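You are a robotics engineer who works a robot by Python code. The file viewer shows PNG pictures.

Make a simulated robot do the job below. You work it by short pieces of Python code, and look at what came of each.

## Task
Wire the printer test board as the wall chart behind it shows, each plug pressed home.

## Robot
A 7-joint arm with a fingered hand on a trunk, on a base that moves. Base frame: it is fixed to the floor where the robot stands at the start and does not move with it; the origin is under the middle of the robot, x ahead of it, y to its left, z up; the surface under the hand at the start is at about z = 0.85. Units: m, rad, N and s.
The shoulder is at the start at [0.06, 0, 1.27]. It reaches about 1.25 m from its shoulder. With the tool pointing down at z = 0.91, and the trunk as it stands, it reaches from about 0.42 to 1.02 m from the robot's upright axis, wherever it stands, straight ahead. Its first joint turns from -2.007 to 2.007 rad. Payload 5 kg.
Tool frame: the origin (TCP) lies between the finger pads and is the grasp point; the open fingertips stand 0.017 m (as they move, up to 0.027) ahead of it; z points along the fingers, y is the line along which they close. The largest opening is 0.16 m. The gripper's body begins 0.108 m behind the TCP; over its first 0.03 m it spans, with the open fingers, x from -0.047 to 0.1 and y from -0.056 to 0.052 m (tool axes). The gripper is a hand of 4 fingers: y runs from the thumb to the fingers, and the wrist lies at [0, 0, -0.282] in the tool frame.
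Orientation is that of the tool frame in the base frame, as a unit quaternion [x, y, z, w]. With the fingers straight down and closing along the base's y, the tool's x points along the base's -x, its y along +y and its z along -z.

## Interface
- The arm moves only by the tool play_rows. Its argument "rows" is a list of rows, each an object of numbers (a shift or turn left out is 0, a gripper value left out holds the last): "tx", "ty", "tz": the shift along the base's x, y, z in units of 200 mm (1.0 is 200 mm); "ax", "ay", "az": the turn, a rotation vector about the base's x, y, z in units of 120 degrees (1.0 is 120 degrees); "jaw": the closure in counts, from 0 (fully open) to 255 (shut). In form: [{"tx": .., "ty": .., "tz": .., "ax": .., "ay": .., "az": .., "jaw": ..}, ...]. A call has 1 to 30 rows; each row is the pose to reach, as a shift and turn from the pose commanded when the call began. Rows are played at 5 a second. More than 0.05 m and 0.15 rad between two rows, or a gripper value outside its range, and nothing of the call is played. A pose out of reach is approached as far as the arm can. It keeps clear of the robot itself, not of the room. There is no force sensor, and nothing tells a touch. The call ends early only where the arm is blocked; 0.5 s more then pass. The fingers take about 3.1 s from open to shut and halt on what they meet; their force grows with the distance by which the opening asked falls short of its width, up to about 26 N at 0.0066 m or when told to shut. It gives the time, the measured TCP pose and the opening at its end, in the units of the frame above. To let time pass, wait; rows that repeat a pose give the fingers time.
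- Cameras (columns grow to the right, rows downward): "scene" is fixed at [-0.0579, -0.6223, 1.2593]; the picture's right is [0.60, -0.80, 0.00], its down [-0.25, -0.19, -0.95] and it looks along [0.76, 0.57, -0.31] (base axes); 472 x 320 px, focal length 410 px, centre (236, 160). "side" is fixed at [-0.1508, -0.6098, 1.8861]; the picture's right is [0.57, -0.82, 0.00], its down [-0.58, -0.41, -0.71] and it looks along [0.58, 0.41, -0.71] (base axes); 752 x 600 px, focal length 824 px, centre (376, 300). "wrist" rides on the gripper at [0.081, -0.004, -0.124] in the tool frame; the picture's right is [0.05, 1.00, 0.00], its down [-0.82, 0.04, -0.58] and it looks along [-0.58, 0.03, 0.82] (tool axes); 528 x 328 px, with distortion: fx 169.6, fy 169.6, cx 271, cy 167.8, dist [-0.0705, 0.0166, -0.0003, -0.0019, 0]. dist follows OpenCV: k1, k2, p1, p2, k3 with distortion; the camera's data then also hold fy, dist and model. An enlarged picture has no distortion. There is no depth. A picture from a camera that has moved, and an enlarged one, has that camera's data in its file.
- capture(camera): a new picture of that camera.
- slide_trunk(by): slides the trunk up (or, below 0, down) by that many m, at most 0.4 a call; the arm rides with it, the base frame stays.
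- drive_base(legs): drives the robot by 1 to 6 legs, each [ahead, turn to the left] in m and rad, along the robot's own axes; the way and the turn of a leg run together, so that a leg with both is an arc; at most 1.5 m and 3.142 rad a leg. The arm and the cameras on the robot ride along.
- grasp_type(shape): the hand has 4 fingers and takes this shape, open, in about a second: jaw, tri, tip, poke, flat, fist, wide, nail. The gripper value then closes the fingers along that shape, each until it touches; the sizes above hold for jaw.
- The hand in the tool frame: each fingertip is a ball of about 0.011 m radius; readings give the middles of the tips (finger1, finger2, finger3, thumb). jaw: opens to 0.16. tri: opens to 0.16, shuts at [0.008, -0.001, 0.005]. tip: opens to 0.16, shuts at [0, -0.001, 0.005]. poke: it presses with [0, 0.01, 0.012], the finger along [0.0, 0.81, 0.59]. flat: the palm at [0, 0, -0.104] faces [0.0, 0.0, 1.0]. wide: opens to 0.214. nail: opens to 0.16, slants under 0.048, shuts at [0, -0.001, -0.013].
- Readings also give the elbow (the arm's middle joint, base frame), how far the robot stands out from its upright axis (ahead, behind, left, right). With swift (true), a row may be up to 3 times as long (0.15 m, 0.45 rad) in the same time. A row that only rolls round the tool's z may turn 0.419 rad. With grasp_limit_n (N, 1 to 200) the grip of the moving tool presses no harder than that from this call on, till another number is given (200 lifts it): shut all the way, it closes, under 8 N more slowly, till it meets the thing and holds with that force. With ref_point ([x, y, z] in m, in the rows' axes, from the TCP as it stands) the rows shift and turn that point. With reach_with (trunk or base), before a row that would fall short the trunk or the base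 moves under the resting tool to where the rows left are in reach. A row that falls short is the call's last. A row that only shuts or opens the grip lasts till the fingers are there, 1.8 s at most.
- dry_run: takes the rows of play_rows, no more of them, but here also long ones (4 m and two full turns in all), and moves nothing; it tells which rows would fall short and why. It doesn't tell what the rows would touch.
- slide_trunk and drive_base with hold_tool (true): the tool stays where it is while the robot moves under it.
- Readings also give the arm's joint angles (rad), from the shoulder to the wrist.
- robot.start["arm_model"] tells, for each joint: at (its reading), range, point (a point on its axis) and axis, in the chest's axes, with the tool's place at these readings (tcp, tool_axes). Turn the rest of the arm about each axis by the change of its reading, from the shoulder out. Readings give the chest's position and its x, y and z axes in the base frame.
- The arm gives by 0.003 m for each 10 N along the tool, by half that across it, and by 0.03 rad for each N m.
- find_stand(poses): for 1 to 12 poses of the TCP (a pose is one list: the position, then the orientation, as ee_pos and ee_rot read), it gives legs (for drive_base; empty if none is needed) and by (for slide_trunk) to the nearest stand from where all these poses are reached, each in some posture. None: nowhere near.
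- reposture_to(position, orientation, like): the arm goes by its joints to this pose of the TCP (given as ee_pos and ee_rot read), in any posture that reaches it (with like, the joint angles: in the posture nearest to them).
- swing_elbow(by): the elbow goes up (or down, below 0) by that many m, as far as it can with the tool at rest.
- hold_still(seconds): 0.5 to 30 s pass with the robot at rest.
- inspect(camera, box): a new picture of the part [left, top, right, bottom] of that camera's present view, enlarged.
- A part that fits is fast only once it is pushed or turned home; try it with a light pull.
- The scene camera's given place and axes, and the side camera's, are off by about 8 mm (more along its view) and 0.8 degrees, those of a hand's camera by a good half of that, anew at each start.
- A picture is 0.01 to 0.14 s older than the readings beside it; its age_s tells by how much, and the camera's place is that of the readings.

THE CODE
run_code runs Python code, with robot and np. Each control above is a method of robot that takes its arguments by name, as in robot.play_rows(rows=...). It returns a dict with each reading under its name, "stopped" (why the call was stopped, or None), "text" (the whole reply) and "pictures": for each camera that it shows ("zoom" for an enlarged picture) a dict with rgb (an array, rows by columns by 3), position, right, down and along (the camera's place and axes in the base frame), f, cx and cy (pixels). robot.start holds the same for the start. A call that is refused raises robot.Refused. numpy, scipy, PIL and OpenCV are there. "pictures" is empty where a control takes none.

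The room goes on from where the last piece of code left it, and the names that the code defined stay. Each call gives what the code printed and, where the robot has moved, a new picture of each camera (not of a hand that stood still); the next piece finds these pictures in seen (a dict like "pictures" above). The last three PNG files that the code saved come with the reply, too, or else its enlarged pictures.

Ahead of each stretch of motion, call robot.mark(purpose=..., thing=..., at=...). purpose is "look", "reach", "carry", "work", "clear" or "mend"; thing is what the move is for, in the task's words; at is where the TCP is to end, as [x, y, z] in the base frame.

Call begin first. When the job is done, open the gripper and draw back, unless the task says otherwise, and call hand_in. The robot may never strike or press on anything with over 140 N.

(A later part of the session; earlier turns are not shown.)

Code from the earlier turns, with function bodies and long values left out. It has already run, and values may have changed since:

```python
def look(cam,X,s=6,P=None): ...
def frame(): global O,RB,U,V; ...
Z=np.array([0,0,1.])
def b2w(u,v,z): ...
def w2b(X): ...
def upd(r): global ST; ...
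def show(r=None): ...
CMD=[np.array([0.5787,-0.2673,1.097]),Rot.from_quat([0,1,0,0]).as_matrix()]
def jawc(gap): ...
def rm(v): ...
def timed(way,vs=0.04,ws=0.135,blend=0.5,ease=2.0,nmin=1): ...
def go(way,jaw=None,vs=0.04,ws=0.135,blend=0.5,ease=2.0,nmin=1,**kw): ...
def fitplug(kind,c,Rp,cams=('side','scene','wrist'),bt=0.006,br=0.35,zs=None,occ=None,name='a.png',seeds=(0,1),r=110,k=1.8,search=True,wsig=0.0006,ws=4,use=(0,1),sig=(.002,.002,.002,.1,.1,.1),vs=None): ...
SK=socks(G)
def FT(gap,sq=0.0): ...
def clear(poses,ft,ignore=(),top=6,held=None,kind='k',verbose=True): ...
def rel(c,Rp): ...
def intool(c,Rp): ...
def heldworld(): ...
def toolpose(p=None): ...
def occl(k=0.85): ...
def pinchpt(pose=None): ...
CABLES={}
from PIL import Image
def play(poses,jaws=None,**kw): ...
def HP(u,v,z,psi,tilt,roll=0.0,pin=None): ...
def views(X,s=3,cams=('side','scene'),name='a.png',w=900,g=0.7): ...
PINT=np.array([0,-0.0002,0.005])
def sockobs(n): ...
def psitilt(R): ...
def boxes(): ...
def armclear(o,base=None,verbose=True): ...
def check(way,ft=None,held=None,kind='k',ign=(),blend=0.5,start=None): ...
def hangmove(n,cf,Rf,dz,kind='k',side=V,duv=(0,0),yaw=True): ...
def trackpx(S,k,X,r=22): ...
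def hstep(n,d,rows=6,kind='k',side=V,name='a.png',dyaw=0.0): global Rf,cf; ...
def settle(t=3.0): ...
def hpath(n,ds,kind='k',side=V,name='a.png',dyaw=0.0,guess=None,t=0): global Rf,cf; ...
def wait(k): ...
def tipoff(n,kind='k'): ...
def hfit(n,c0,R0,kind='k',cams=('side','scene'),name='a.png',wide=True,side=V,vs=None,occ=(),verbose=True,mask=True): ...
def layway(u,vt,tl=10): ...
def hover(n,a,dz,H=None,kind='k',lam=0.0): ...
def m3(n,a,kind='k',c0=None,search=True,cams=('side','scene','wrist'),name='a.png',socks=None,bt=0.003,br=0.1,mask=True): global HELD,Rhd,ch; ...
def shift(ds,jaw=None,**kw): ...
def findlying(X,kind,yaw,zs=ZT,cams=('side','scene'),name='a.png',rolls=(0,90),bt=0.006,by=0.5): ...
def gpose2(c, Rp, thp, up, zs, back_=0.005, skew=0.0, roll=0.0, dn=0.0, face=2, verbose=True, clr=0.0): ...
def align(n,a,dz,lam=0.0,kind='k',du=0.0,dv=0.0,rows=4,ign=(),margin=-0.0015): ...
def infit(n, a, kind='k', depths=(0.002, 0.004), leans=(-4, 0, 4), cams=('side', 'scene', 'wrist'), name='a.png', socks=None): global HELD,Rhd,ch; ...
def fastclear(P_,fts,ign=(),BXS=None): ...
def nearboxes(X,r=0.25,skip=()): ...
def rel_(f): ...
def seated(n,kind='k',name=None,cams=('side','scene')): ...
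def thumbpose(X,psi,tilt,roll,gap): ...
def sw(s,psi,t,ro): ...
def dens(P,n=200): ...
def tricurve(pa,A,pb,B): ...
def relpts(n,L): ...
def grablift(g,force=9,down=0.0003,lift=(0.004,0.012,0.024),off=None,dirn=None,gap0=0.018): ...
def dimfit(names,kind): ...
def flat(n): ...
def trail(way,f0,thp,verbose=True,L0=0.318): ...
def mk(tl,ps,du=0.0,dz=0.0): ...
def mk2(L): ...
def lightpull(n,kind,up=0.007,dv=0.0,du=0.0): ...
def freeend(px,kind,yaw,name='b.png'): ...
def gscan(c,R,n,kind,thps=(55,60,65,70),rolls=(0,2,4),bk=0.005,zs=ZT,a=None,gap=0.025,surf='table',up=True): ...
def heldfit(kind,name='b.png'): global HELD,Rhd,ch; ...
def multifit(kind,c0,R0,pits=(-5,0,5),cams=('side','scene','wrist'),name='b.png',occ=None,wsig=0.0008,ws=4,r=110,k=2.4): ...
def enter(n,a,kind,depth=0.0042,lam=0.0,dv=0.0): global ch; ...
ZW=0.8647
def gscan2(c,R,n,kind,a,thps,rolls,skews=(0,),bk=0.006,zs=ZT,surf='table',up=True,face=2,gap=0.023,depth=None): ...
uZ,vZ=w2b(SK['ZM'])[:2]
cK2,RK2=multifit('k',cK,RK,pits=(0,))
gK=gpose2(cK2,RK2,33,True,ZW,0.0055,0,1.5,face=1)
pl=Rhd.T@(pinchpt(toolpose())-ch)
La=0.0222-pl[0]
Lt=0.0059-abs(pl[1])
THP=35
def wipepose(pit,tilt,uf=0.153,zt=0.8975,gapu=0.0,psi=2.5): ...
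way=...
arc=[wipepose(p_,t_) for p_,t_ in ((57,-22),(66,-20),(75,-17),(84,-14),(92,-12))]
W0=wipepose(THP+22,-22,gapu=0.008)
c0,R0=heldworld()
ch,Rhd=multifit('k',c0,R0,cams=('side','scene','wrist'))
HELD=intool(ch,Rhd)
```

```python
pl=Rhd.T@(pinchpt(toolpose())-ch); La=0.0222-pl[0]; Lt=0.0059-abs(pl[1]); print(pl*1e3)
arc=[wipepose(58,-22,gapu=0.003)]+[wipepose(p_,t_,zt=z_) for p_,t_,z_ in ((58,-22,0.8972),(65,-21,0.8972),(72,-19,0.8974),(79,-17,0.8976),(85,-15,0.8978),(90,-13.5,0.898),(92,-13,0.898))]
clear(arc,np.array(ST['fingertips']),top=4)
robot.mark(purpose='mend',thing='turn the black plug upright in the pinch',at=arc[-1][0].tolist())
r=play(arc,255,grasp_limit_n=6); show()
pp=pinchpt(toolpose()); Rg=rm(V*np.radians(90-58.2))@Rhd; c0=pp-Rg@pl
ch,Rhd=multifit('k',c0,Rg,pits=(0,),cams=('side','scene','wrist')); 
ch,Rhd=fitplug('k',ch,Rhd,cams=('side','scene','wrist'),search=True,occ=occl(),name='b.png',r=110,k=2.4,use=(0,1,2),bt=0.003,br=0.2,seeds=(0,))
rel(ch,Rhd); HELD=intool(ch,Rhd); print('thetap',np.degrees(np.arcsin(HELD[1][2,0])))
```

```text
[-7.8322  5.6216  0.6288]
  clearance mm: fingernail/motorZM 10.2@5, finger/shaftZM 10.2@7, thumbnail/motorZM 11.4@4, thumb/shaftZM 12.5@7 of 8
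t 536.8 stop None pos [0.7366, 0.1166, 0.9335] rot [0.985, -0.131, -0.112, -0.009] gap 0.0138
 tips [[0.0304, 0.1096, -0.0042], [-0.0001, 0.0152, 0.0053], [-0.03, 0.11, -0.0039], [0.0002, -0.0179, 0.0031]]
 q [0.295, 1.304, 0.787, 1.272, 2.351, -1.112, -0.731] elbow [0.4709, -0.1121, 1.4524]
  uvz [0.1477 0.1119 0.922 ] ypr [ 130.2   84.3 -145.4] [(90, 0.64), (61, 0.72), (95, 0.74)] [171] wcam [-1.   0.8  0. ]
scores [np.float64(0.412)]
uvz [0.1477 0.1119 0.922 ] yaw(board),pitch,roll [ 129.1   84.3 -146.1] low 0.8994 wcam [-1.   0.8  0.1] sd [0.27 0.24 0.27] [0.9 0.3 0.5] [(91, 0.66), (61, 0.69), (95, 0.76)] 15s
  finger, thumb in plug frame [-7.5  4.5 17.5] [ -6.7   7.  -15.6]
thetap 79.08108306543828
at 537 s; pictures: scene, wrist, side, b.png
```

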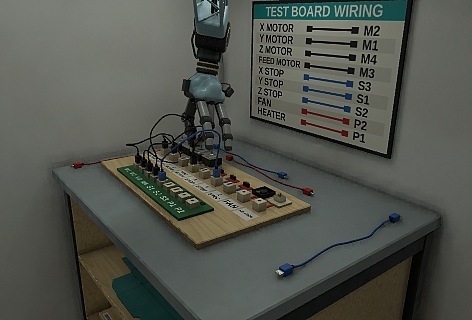

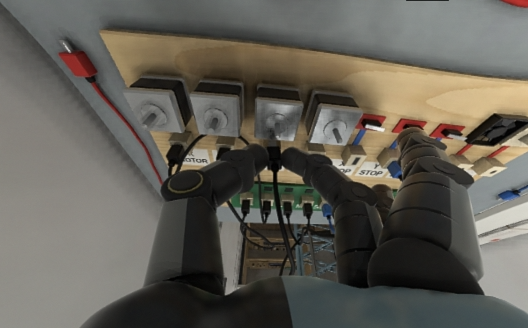

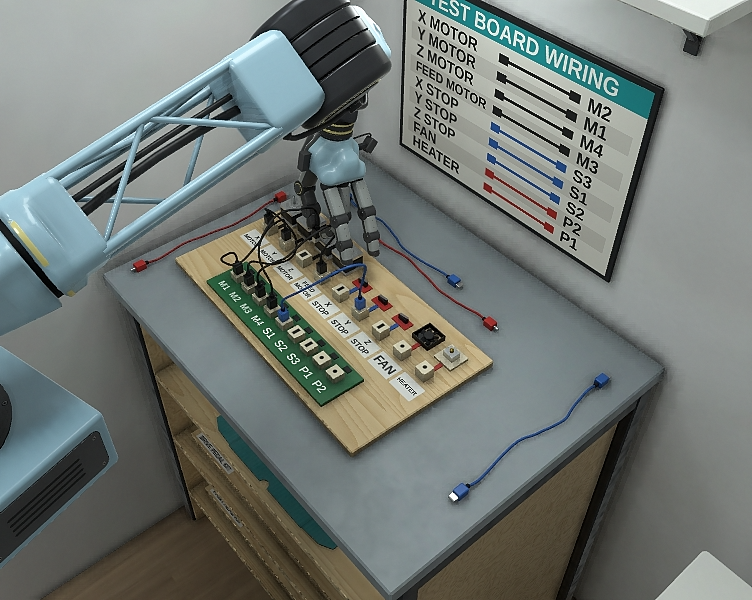

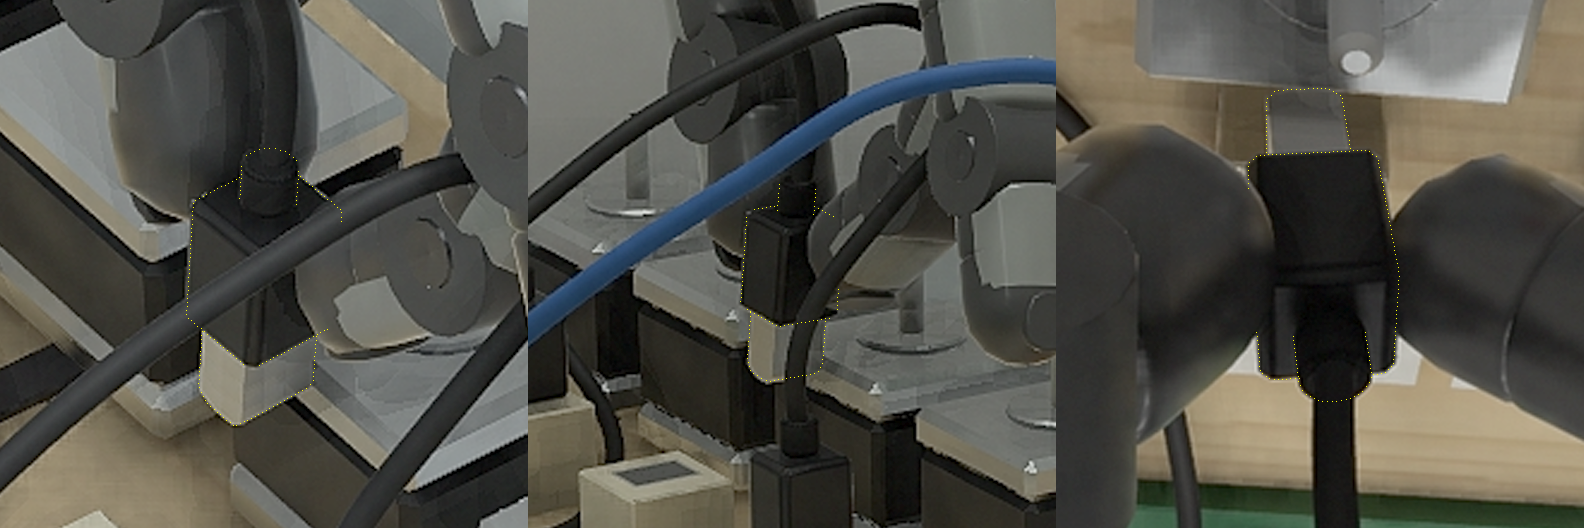

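```python
P_=hover('ZM',U,-0.0122,HELD); print(np.round(psitilt(P_[1]),1),((P_[0]+P_[1]@PINT-SK['ZM'])@RB*1e3).round(1)); clear([P_],FT(0.009,1),top=5); clear([(P_[0]+Z*0.002,P_[1])],FT(0.0165,0),top=5)
Ph=hover('ZM',U,0.006,HELD); mid=(CMD[0]*0.45+Ph[0]*0.55+Z*0.003,Ph[1])
ps=timed([tuple(CMD),mid,Ph],0.010,0.05,ease=1.5); m=clear(ps[1:],np.array(ST['fingertips']),held=HELD,top=5); assert m>0.001
robot.mark(purpose='mend',thing='black plug back into Z MOTOR',at=Ph[0].tolist())
play(ps,255,grasp_limit_n=7); show()
m3('ZM',U)
```

```text
[-3.2 -9.6  5.2] [ 5.5 -2.2 16.4]
  clearance mm: fingermid/stubFM 2.6@0, thumb/sockZM 4.1@0, fingerDIP/stubFM 4.3@0, thumbmid/stubYM 5.2@0, thumbnail/sockZM 5.9@0 of 1
  clearance mm: fingerDIP/stubFM 1.4@0, fingermid/stubFM 1.9@0, finger/stubFM 3.2@0, thumbDIP/stubYM 4.0@0, thumbmid/stubYM 4.3@0 of 1
  clearance mm: HELD/sockZM 6.0@4, HELD/motorZM 7.0@0, fingerDIP/stubFM 9.7@4, fingermid/stubFM 9.8@4, finger/stubFM 10.3@4 of 5
t 538.3 stop None pos [0.7048, 0.1253, 0.9269] rot [0.979, -0.18, -0.088, 0.026] gap 0.0137
 tips [[0.0298, 0.1092, -0.0036], [0.0, 0.0147, 0.0043], [-0.0299, 0.1089, -0.0031], [0.0002, -0.0179, 0.0031]]
 q [0.265, 1.241, 0.728, 1.408, 2.307, -1.019, -0.52] elbow [0.4651, -0.0988, 1.4824]
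  wrist fix [ 0.16  0.37 -0.47] [-0.02  0.1   0.01] {'XS': 0.01, 'ZS': 0.01}
scores [np.float64(0.494)]
uvz [0.1173 0.1104 0.9139] yaw(board),pitch,roll [ 0.4 86.8 90.3] low 0.8914 wcam [-0.  0.  0.] sd [0.09 0.08 0.1 ] [0.6 0.2 0.3] [(87, 0.63), (62, 0.69), (176, 0.65)] 10s
  tip - slot (u,v,z) mm [ 1.7  -1.34  6.16] side tilt 0.0 twist -0.1 lean 3.2 hand tilt -9.6
  finger, thumb in plug frame [-8.9  4.5 15.9] [ -7.2   6.5 -16.7]
at 538 s; pictures: scene, wrist, side, a.png
```

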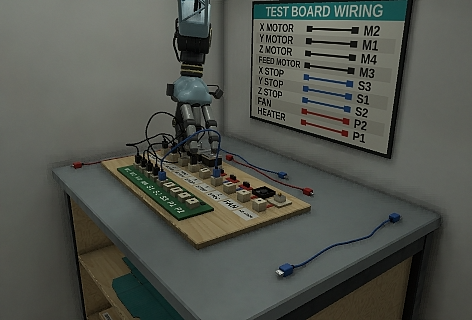

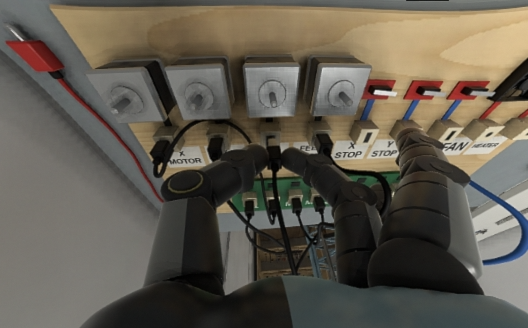

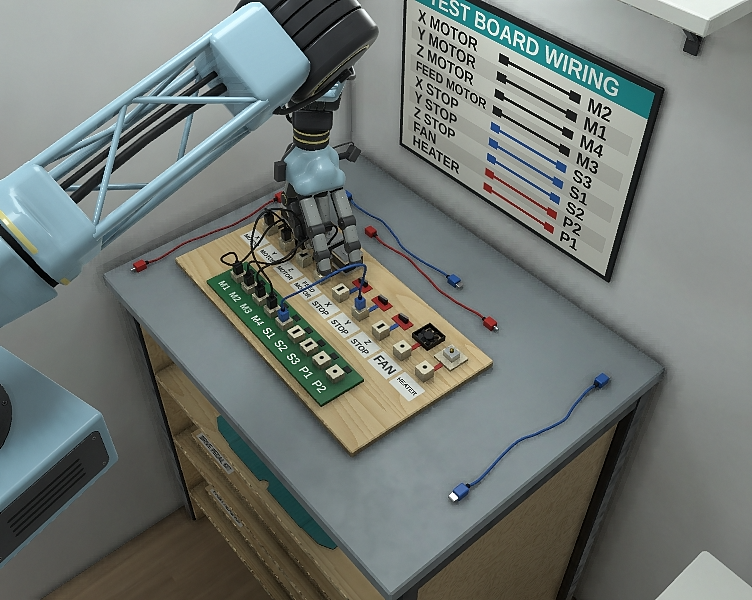

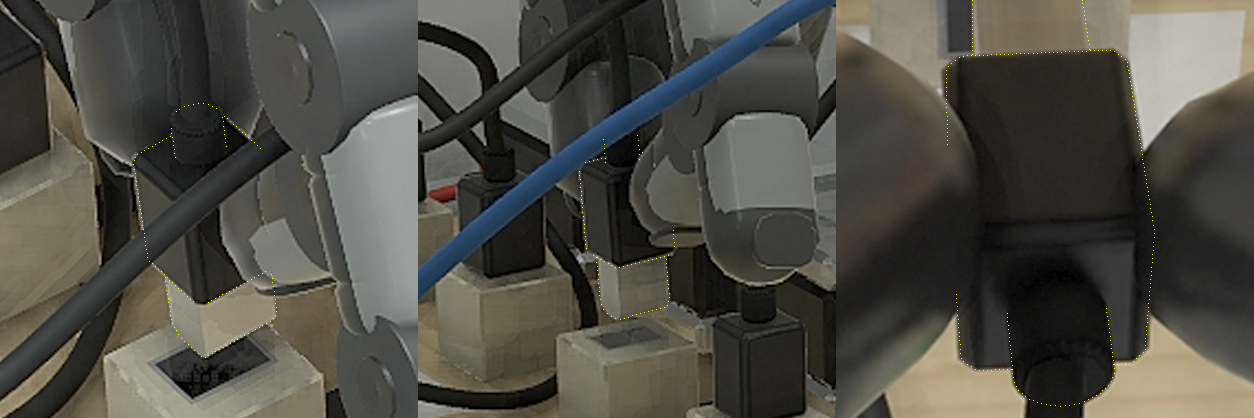

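```python
align('ZM',U,0.002,0.0); show()
m3('ZM',U,search=False)
```

```text
clearance mm: fingerDIP/stubFM 9.3@3, fingermid/stubFM 9.5@3, finger/stubFM 10.0@3, thumbDIP/stubYM 10.1@3 of 4
t 539.5 stop None pos [0.7051, 0.126, 0.922] rot [0.976, -0.182, -0.116, 0.024] gap 0.0136
 tips [[0.0298, 0.1092, -0.0036], [0.0, 0.0147, 0.0043], [-0.0299, 0.1089, -0.0031], [0.0002, -0.0179, 0.0031]]
 q [0.265, 1.279, 0.742, 1.349, 2.34, -1.08, -0.559] elbow [0.4739, -0.0992, 1.4661]
  wrist fix [-0.26  0.8   0.23] [-0.07 -0.02 -0.02] {'XS': 0.01, 'ZS': 0.01}
uvz [0.1171 0.1116 0.9091] yaw(board),pitch,roll [-30.3  89.6  60.1] low 0.8869 wcam [ 0. -0.  0.] sd [0.1  0.08 0.1 ] [0.6 0.2 0.3] [(89, 0.65), (63, 0.71), (176, 0.59)] 3s
  tip - slot (u,v,z) mm [ 0.36 -0.28  1.37] side tilt -0.2 twist 0.5 lean 0.4 hand tilt -12.8
  finger, thumb in plug frame [-9.3  4.9 15.8] [ -7.7   6.9 -16.7]
at 539 s; pictures: scene, wrist, side, a.png
```

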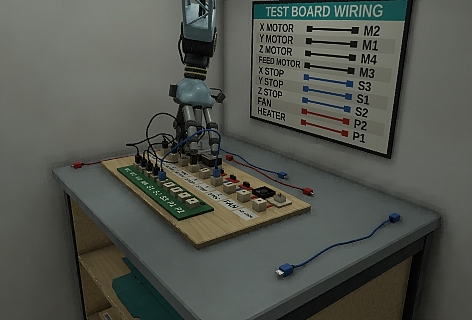

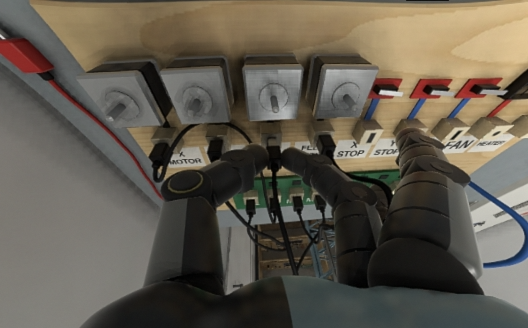

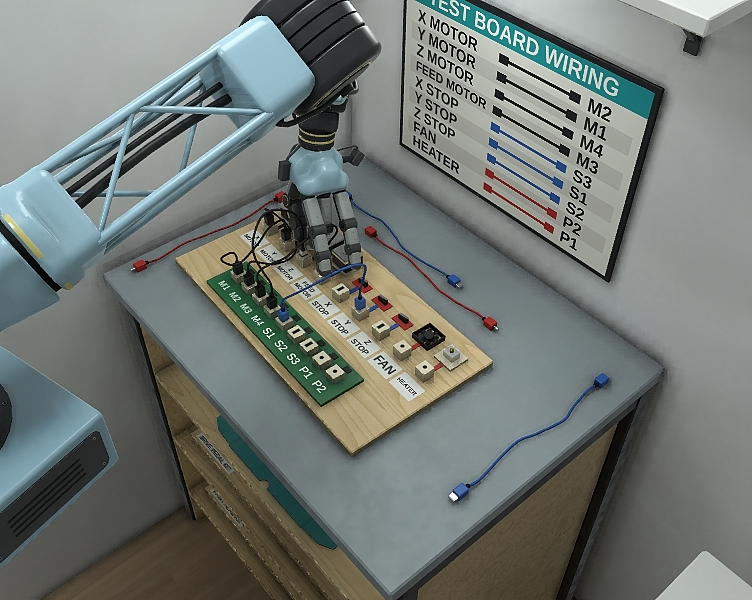

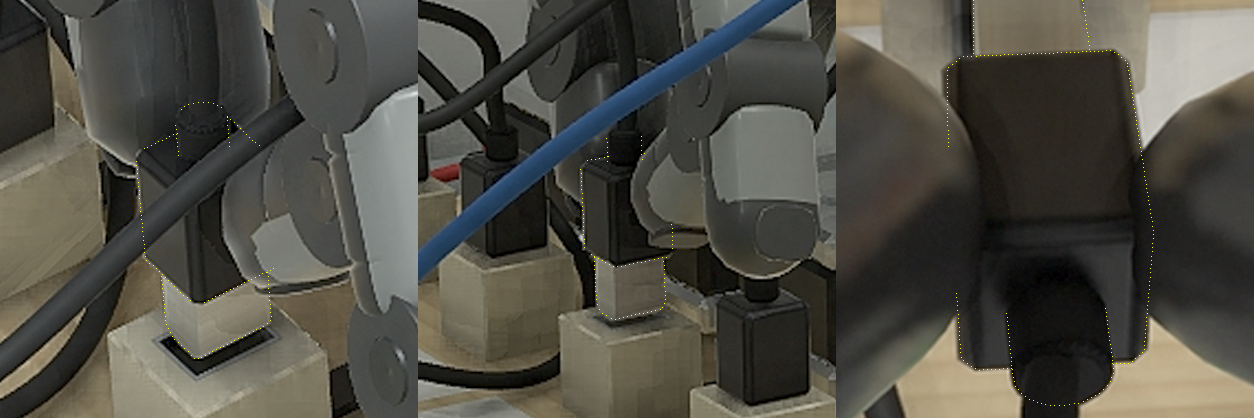

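```python
r=shift([(-0.4,0.3,-0.6),(-0.4,0.3,-2.0),(-0.5,0.3,-3.6),(-0.7,0.3,-5.0),(-0.9,0.3,-5.8)]); show()
infit('ZM',U,'k',depths=(0.001,0.003),leans=(-3,0,3))
```

```text
t 540.6 stop None pos [0.705, 0.1273, 0.9157] rot [0.976, -0.182, -0.115, 0.024] gap 0.0138
 tips [[0.0298, 0.1092, -0.0036], [0.0, 0.0147, 0.0043], [-0.0299, 0.1089, -0.0031], [0.0002, -0.0179, 0.0031]]
 q [0.257, 1.272, 0.724, 1.353, 2.358, -1.068, -0.565] elbow [0.4707, -0.0956, 1.4632]
  wrist fix [-0.51  0.36  0.16] [-0.03 -0.02 -0.04] {'XS': 0.01, 'ZS': 0.01}
  tip - slot (u,v,z) mm [ 0.15 -0.27 -2.51] side tilt 0.2 twist 0.6 lean 0.1 hand tilt -12.8
   [(56, 0.57), (39, 0.69), (137, 0.65)] [147, 145, 145, 145, 144, 144]
  finger, thumb in plug frame [-7.7  3.9 15.9] [ -5.8   5.8 -16.6]
at 541 s; pictures: scene, wrist, side, a.png
```

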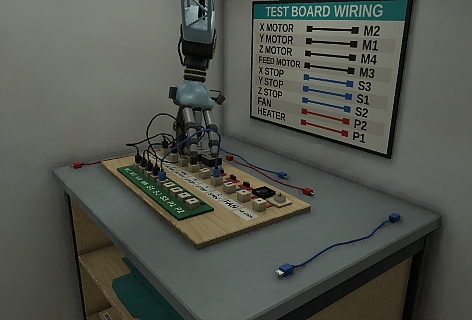

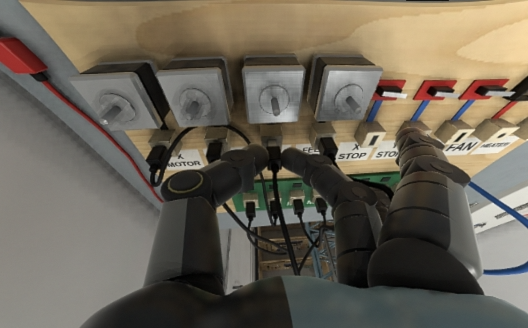

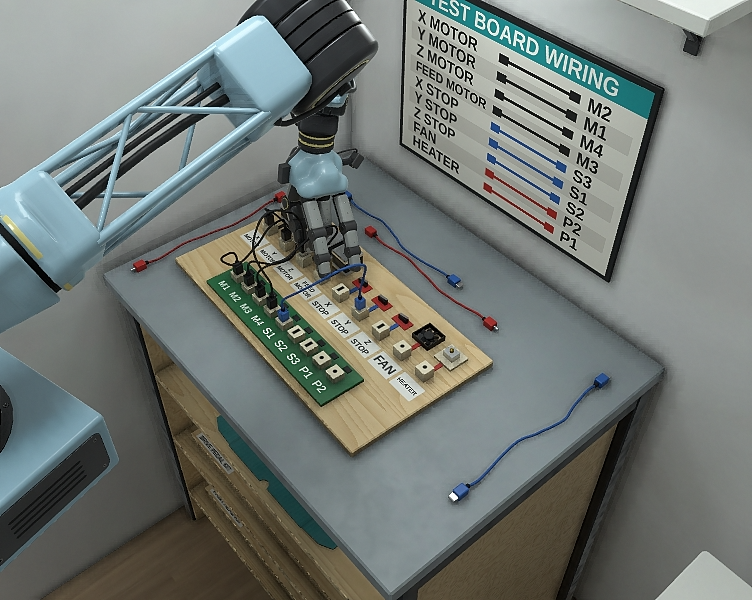

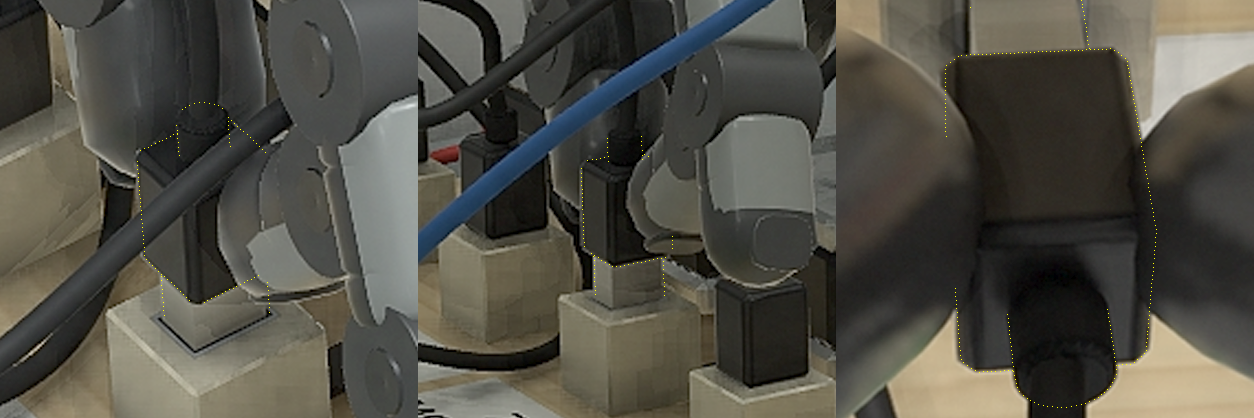

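```python
robot.mark(purpose='work',thing='press black plug into Z MOTOR socket',at=(CMD[0]-Z*0.012).tolist())
r=shift([(-0.2,0,-0.5),(-0.5,0,-1.8),(-0.9,0,-3.6),(-1.3,0,-5.4),(-1.6,0,-7),(-1.7,0,-8)],255,grasp_limit_n=17); show()
infit('ZM',U,'k',depths=(0.006,0.008),leans=(-3,0,3))
clear([toolpose(),(toolpose()[0]-Z*0.005,toolpose()[1])],np.array(ST['fingertips']),top=5)
```

```text
t 542.1 stop None pos [0.7039, 0.1271, 0.9119] rot [0.976, -0.182, -0.116, 0.023] gap 0.0125
 tips [[0.0301, 0.0956, 0.0043], [0.0005, 0.0125, 0.0045], [-0.0298, 0.0952, 0.0043], [0.0005, -0.0161, 0.0033]]
 q [0.253, 1.279, 0.721, 1.349, 2.353, -1.061, -0.564] elbow [0.4729, -0.0958, 1.4613]
  wrist fix [-0.15 -0.6   0.08] [ 0.05 -0.02 -0.07] {'ZS': 0.0}
  tip - slot (u,v,z) mm [-0.   -0.15 -6.47] side tilt 1.7 twist 0.3 lean 1.0 hand tilt -12.8
   [(52, 0.4), (36, 0.64), (108, 0.66)] [115, 114, 113, 112, 89, 88]
  finger, thumb in plug frame [-6.3  4.1 13.6] [ -4.2   5.7 -14.9]
  clearance mm: thumb/sockZM 3.5@1, fingermid/stubFM 3.7@1, fingernail/sockZM 4.0@1, thumbmid/stubYM 5.2@1, thumbnail/sockZM 5.4@1 of 2
at 542 s; pictures: scene, wrist, side, a.png
```

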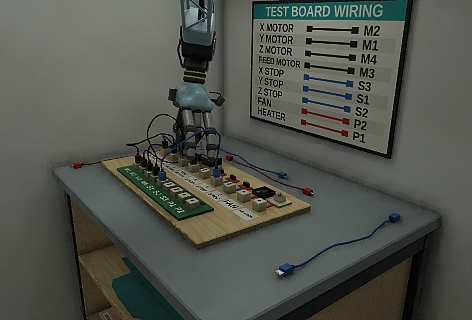

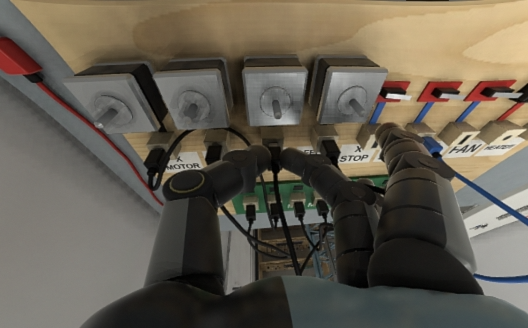

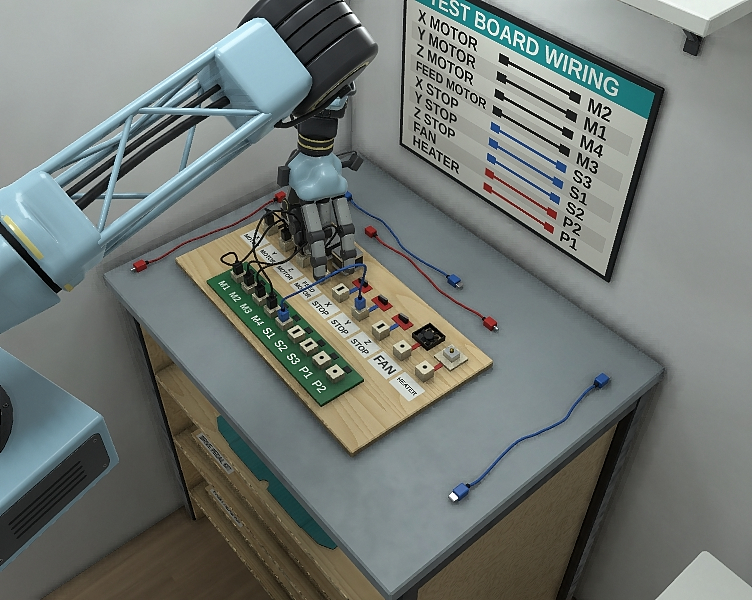

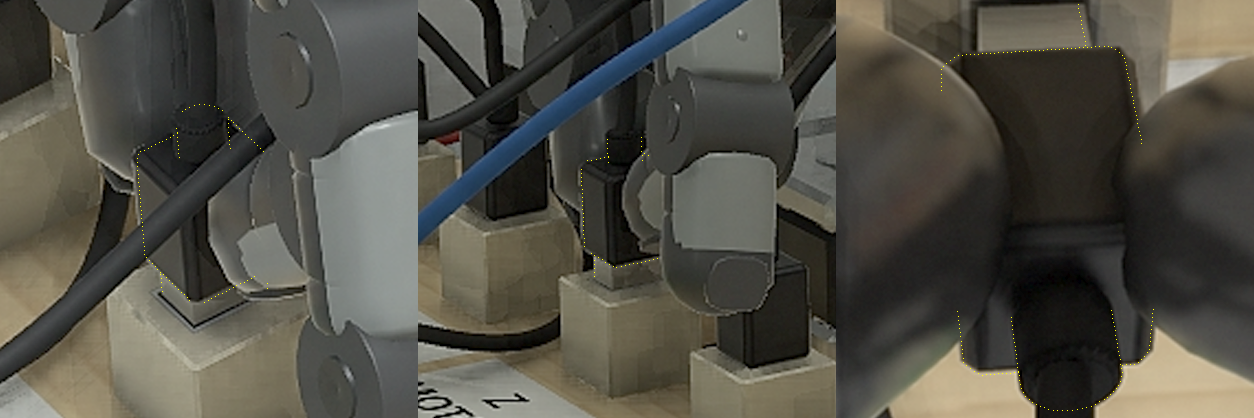

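```python
r=shift([(0.1,0.3,-1.2),(0.2,0.6,-3.2),(0.2,0.7,-5.3),(0.2,0.7,-7.2),(0.2,0.7,-8.6),(0.2,0.7,-9.2)],255,grasp_limit_n=20); show()
infit('ZM',U,'k',depths=(0.010,0.012),leans=(-2,0,2))
clear([toolpose()],np.array(ST['fingertips']),top=5); h,im=seated('ZM'); Image.fromarray(im).save('b.png')
```

```text
t 543.5 stop None pos [0.7043, 0.1264, 0.9041] rot [0.976, -0.182, -0.115, 0.023] gap 0.0128
 tips [[0.0301, 0.0956, 0.0043], [0.0005, 0.0125, 0.0045], [-0.0298, 0.0952, 0.0043], [0.0001, -0.0157, 0.0018]]
 q [0.25, 1.29, 0.719, 1.342, 2.347, -1.058, -0.564] elbow [0.4758, -0.0927, 1.4551]
  wrist fix [-0.11 -0.42  0.07] [ 0.04 -0.02 -0.05] {'ZS': 0.0}
  tip - slot (u,v,z) mm [ -0.04  -0.22 -12.48] side tilt -0.3 twist 0.5 lean 0.4 hand tilt -12.8
   [(55, 0.76), (32, 0.78), (107, 0.72)] [143, 143, 142, 142, 142, 141]
  finger, thumb in plug frame [-5.5  4.2 13. ] [ -5.9   5.8 -15.3]
  clearance mm: fingernail/sockZM 2.0@0, thumb/sockZM 3.9@0, thumbmid/stubYM 4.5@0, fingermid/stubFM 5.0@0, finger/sockZM 5.1@0 of 1
  ZM   proud -0.4 mm, foot off [-0.2 -0.3], top leans u 0.9 v 1.6 deg [(51, 0.65), (30, 0.87)]
at 544 s; pictures: scene, wrist, side, a.png, b.png
```

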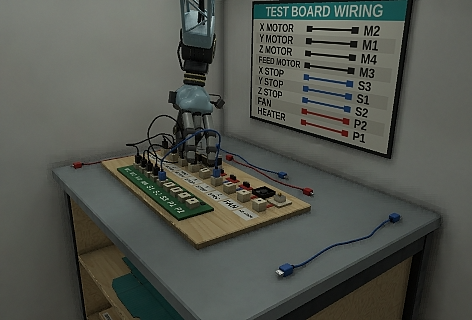

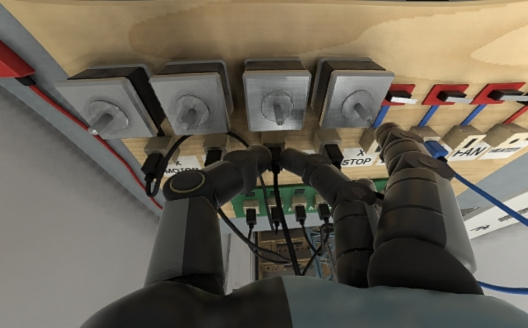

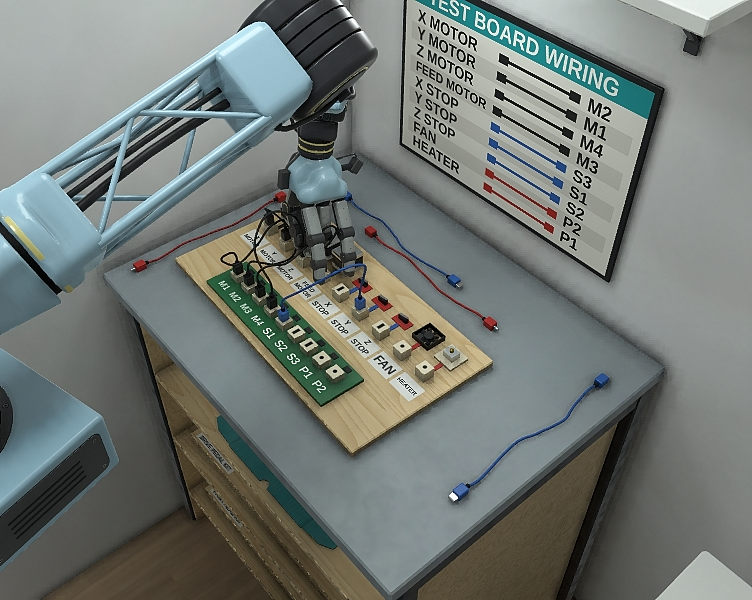

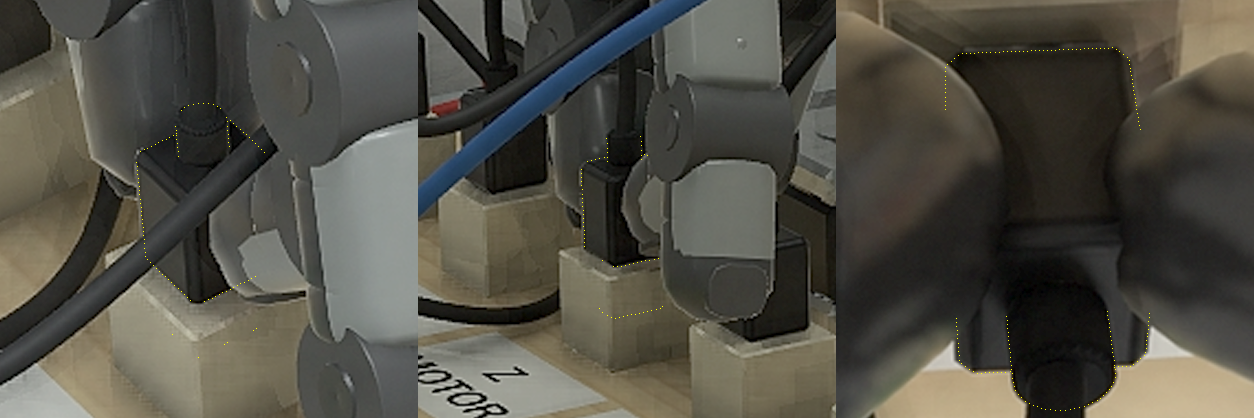

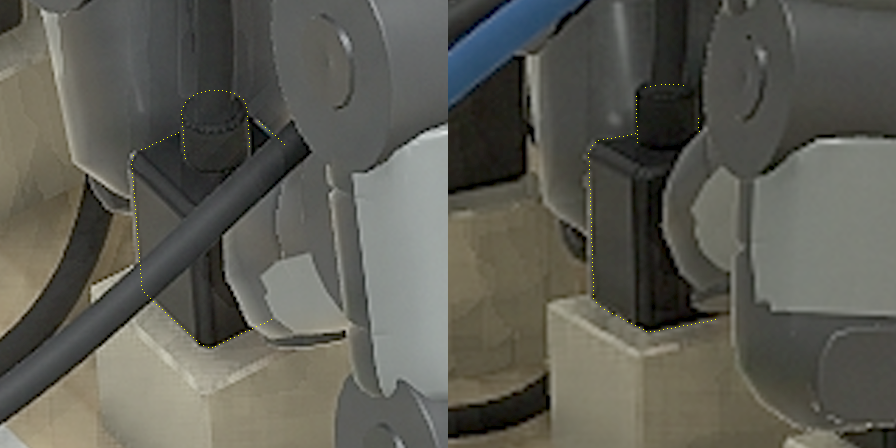

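```python
lightpull('ZM','k',0.008,0,0.001)
views(b2w(0.12,0.07,0.95),3.5,name='b.png')
for n,k in (('M4','k'),('M3','k'),('S1','b'),('YS','b')): 
    h,im=seated(n,k)
    if n=='M4': Image.fromarray(im).save('c.png')
```

```text
t 544.8 stop None pos [0.7044, 0.1278, 0.9068] rot [0.976, -0.182, -0.115, 0.025] gap 0.0109
 tips [[0.0301, 0.1071, -0.0016], [0.0011, 0.0154, 0.0052], [-0.0302, 0.1062, -0.002], [0.0005, -0.017, 0.0048]]
 q [0.251, 1.288, 0.721, 1.344, 2.349, -1.063, -0.564] elbow [0.4731, -0.0913, 1.4587]
  ZM   proud -0.5 mm, foot off [-0.2 -0.3], top leans u 0.6 v 1.9 deg [(55, 0.56), (38, 0.79)]
  M4   proud 0.8 mm, foot off [ 0.1 -0.1], top leans u 2.9 v 0.3 deg [(79, 0.86), (42, 0.9)]
  M3   proud -0.0 mm, foot off [ 0.  -0.2], top leans u -1.2 v -1.0 deg [(77, 0.95), (40, 0.93)]
  S1   proud -0.3 mm, foot off [-0.  -0.1], top leans u -0.0 v 0.0 deg [(83, 0.92), (59, 0.97)]
  YS   proud -0.2 mm, foot off [-0.   0.1], top leans u -1.0 v -1.3 deg [(78, 0.99), (57, 0.98)]
at 545 s; pictures: scene, wrist, side, a.png, b.png, c.png
```

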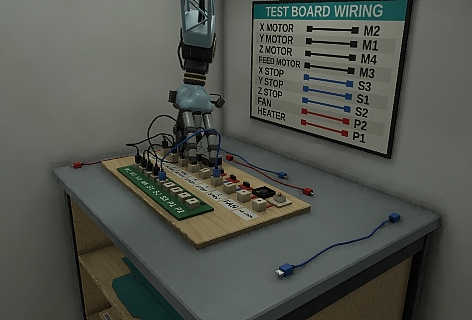

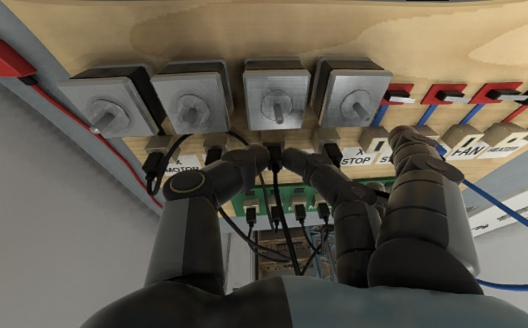

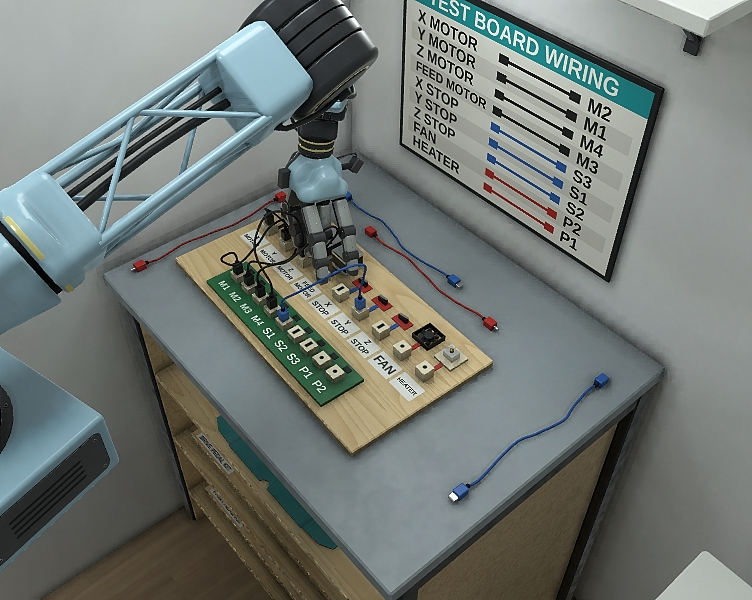

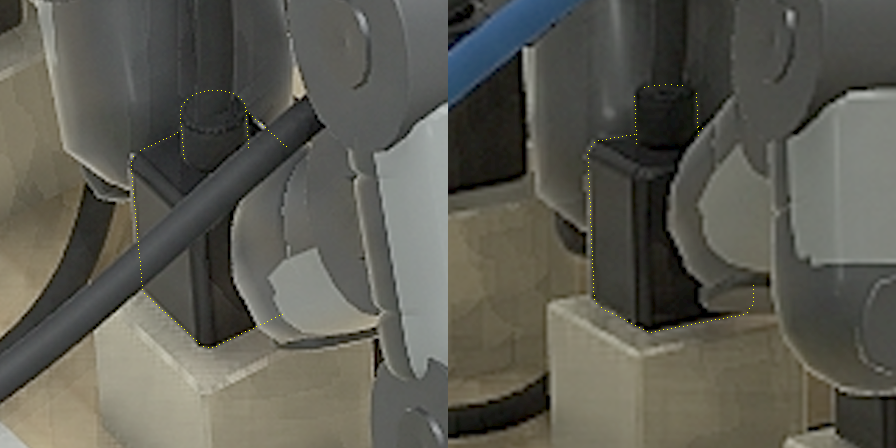

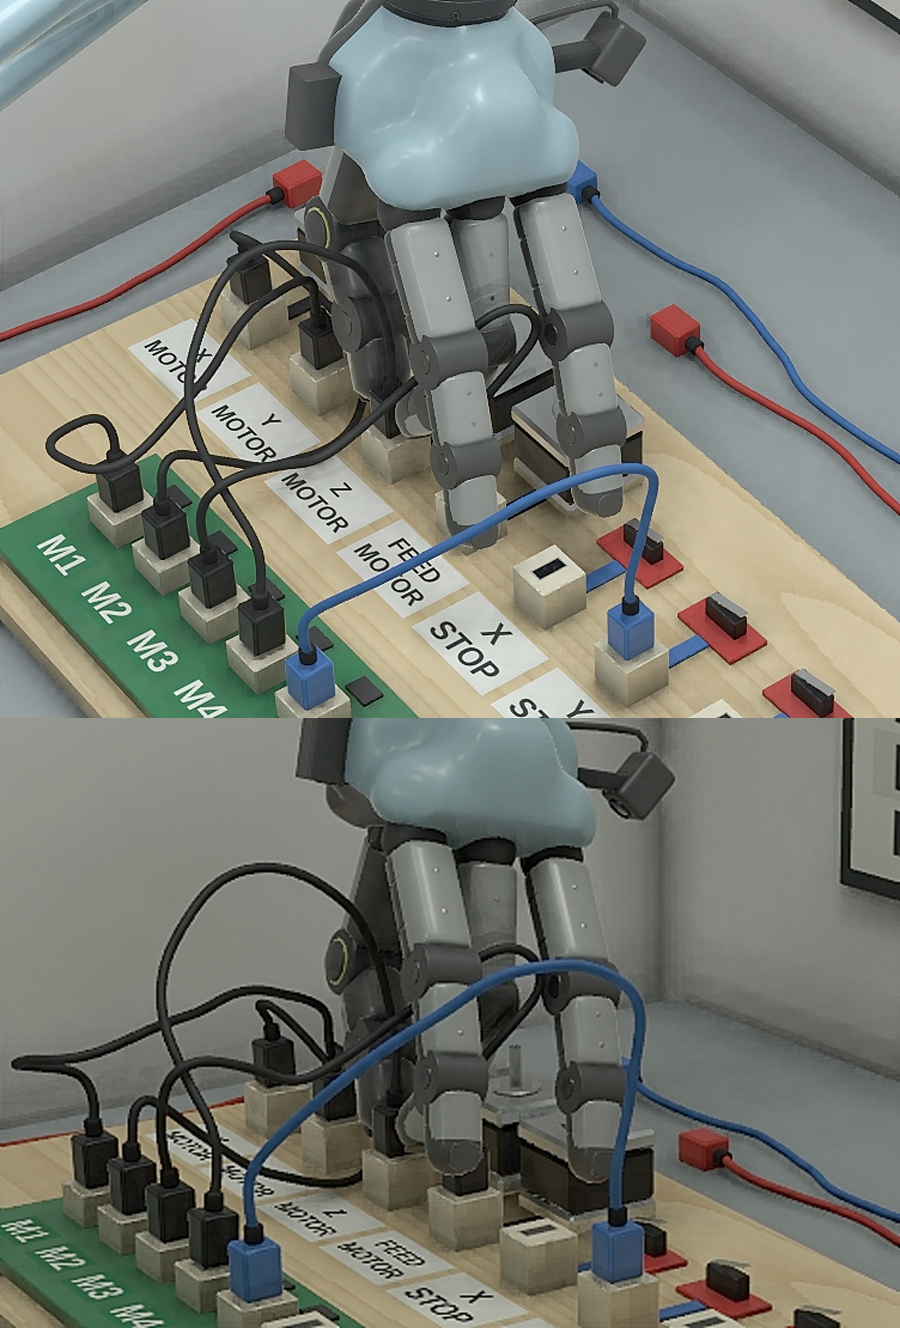

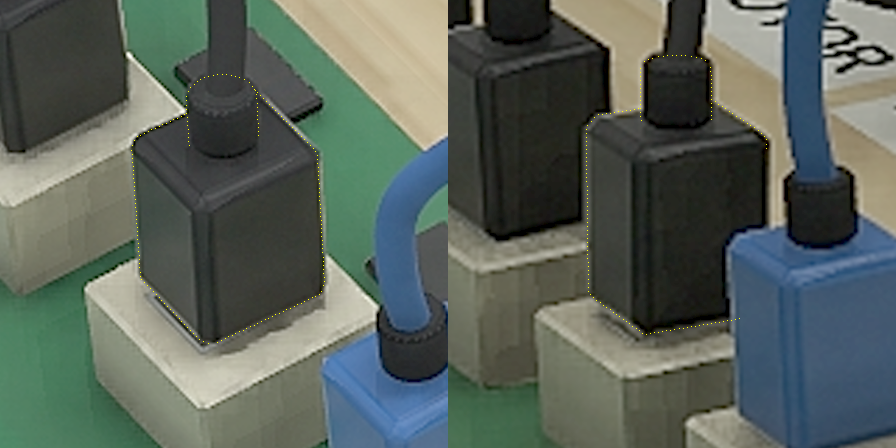

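```python
Xc=b2w(0.12,0.07,0.95); sd_=look('side',Xc,3.5); sc_=look('scene',Xc,3.5)
def cab(A,B,name=None):
    A=np.array(A,float)*752/900; B=np.array(B,float)*472/900; out=tricurve(sd_,A,sc_,B)
    for X,e,j in out: print('  ',name,(w2b(X)).round(3),round(e*1e3,1),j)
    return np.array([o[0] for o in out])
k3=cab([(262,595),(255,545),(225,495),(197,440),(188,380),(200,310),(235,258),(290,245),(350,265)],[(215,497),(212,440),(185,370),(163,300),(168,235),(200,178),(260,148),(330,185),(375,260)],'K3')
k4=cab([(208,550),(205,510),(225,480),(280,467),(340,440),(400,395)],[(167,465),(163,390),(190,345),(240,345),(300,352),(360,330),(410,290)],'K4')
b1=cab([(305,650),(312,610),(400,572),(500,525),(590,475),(645,470)],[(252,520),(250,470),(290,405),(380,340),(470,285),(560,248),(620,262),(637,320)],'B1')
```

```text
K3 [-0.002  0.028  0.921] 0.0 12
   K3 [-0.045 -0.051  1.033] 0.1 100
   K3 [0.01  0.071 0.936] 0.0 40
   K3 [0.001 0.07  0.971] 0.1 72
   K3 [0.014 0.098 0.976] 0.0 84
   K3 [0.03  0.11  0.996] 0.1 108
   K3 [0.052 0.117 1.007] 0.2 130
   K3 [0.076 0.114 1.004] 0.1 153
   K3 [0.11  0.126 0.968] 0.0 188
   K4 [-0.005  0.063  0.92 ] 0.0 14
   K4 [-0.003  0.065  0.94 ] 0.0 43
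   K4 [0.005 0.06  0.955] 0.0 68
   K4 [0.027 0.055 0.953] 0.1 102
   K4 [0.058 0.059 0.947] 0.1 142
   K4 [0.086 0.056 0.959] 0.1 185
   B1 [-0.     0.002  0.91 ] 0.0 3
   B1 [ 0.003 -0.001  0.932] 0.0 25
   B1 [ 0.02  -0.041  0.974] 0.2 72
   B1 [ 0.049 -0.066  0.999] 0.0 118
   B1 [ 0.085 -0.074  1.01 ] 0.1 158
   B1 [ 0.123 -0.057  0.979] 0.0 195
at 545 s; pictures: 2142_zoom.png, 2143_zoom.png
```

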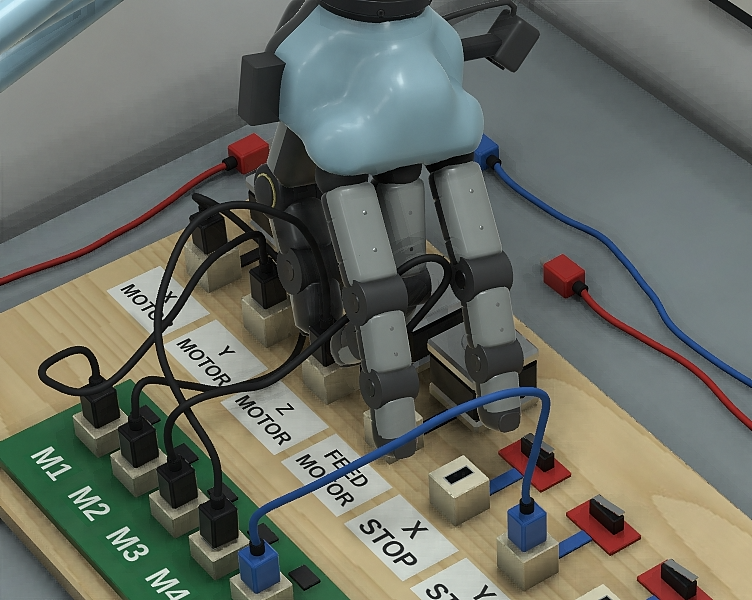

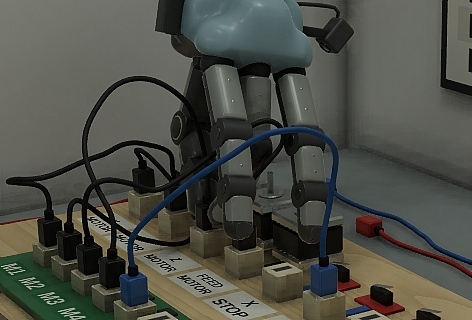

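```python
CABLES['K3']=dens([b2w(0,0.036,0.912),b2w(0.002,0.042,0.925),b2w(0.01,0.068,0.94),b2w(0.012,0.095,0.975),b2w(0.03,0.11,0.996),b2w(0.052,0.117,1.007),b2w(0.076,0.114,1.004),b2w(0.11,0.115,0.968),b2w(0.117,0.112,0.912)],60)
CABLES['K4']=dens([b2w(0,0.072,0.912),b2w(-0.003,0.067,0.94),b2w(0.005,0.06,0.955),b2w(0.027,0.055,0.953),b2w(0.058,0.057,0.947),b2w(0.086,0.056,0.959),b2w(0.13,0.056,0.985),b2w(0.15,0.056,0.97),b2w(0.117,0.056,0.93),b2w(0.117,0.056,0.912)],60)
CABLES['B1']=dens([b2w(0,0,0.912),b2w(0.003,-0.002,0.932),b2w(0.02,-0.035,0.97),b2w(0.049,-0.06,0.997),b2w(0.085,-0.07,1.008),b2w(0.123,-0.06,0.98),b2w(0.117,-0.056,0.912)],60)
u4,v4=w2b(SK['M4'])[:2]
uu,vv,zz=w2b(pinchpt(CMD)); ps0,t0,r0=psitilt(CMD[1])
g4=HP(u4+0.0005,v4-0.001,SK['M4'][2]+0.0178,-90,2,0.5,PINT)
way=[HP(uu+0.004,vv,0.96,ps0,t0,r0,PINT),HP(uu+0.004,vv-0.002,1.035,ps0,t0+4,3,PINT),HP(0.06,0.07,1.05,-45,-3,2,PINT),HP(0.0,v4-0.003,1.03,-88,2,0.5,PINT),HP(0.0,v4-0.003,0.96,-90,2,0.5,PINT),g4]
print(check(way,FT(0.018))); print(check(way[3:],FT(0.026),start=way[2]))
```

```text
clearance mm: finger/plugM4 1.4@89, thumbDIP/stubYM 1.6@0, thumb/plugZM 1.9@0, thumb/plugM4 2.0@89, finger/plugZM 2.3@0, thumbmid/stubYM 3.9@0 of 90
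  cables: ['K2 thumbDIP 3@0', 'K4 fingerprox -9@3', 'K3 thumb 7@86']
  sim end [ 0.02  0.92  0.23  1.97  2.5  -0.36  1.04] err 0.0000 margin j5 0.29 maxstep 0.07 elbow Vt -0.01..0.11
  arm clearance mm: fore/shelf 56@6, wristj/bracketL 83@5, wristj/leftwall 165@1 of 33
  dry 17 rows: every row is in reach
(0.0014, 0.0562, True)
  clearance mm: finger/plugM4 5.4@44, thumb/plugM4 6.0@44, finger/stubM4 9.8@43, thumb/stubM4 10.2@41, finger/sockM4 10.5@44, thumb/sockM4 11.4@44 of 45
  cables: ['K4 thumbDIP 5@41']
  sim end [ 0.01  0.92  0.22  1.97  2.51 -0.35  1.03] err 0.0000 margin j5 0.27 maxstep 0.07 elbow Vt 0.01..0.11
  arm clearance mm: fore/shelf 102@3, wristj/bracketL 148@0, wristj/leftwall 171@0 of 27
  dry 14 rows: every row is in reach
(0.0054, 0.1017, True)
at 545 s; pictures: scene, wrist, side
```

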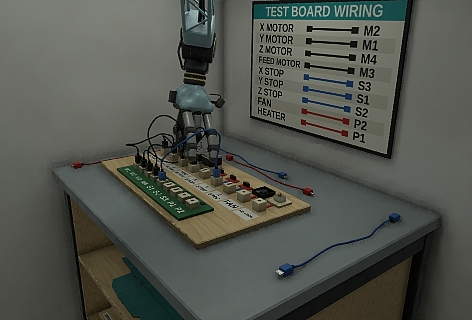

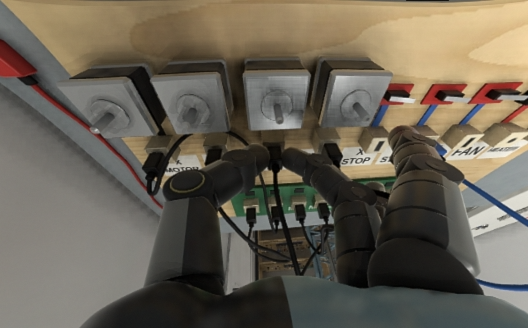

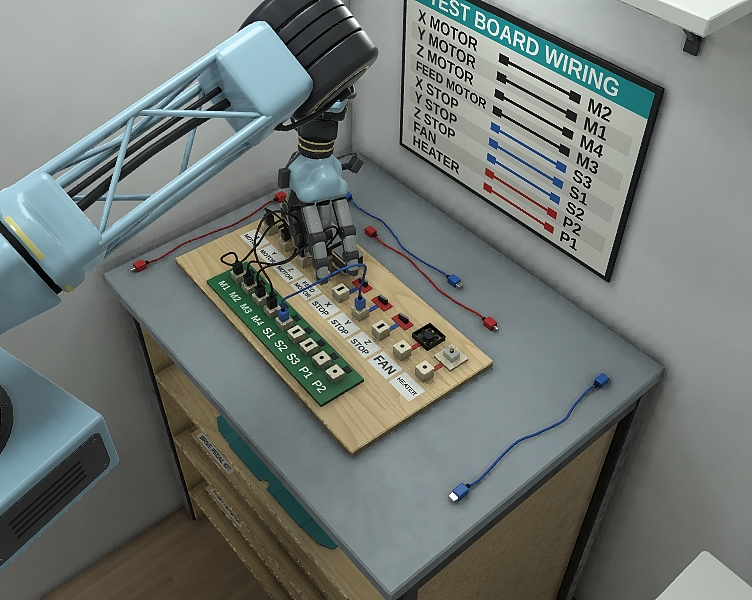

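```python
robot.mark(purpose='clear',thing='Z MOTOR plug',at=way[1][0].tolist())
st=(CMD[0].copy(),CMD[1].copy())
ps=[st,(st[0]+Z*0.0015,st[1])]+timed([(st[0]+Z*0.0015,st[1]),HP(uu+0.002,vv+0.001,0.968,ps0,t0,r0,PINT)],0.02,0.1,ease=2)
play(ps,jawc(0.018),grasp_limit_n=20); show()
views(b2w(0.12,0.07,0.97),3,name='b.png')
for n in ('ZM','FM','YM','XM'): seated(n)
```

```text
t 547.2 stop None pos [0.7078, 0.1267, 0.9751] rot [0.976, -0.182, -0.115, 0.025] gap 0.0198
 tips [[0.0294, 0.1241, -0.0139], [0.0003, 0.0193, 0.0066], [-0.0298, 0.119, -0.0108], [-0.0001, -0.0223, 0.0036]]
 q [0.279, 1.203, 0.77, 1.375, 2.379, -1.129, -0.565] elbow [0.4598, -0.1043, 1.4982]
  ZM   proud 0.0 mm, foot off [-0.4 -0.2], top leans u -1.2 v -2.4 deg [(72, 0.86), (51, 0.9)]
  FM   proud -0.1 mm, foot off [ 0.  -0.3], top leans u 0.0 v 0.3 deg [(77, 0.94), (51, 0.94)]
  YM   proud 0.1 mm, foot off [ 0.1 -0.2], top leans u 0.5 v 1.1 deg [(75, 0.96), (50, 0.76)]
  XM   proud 0.7 mm, foot off [-0.   0.3], top leans u -2.5 v -1.2 deg [(71, 0.73), (46, 0.93)]
at 547 s; pictures: scene, wrist, side, b.png
```

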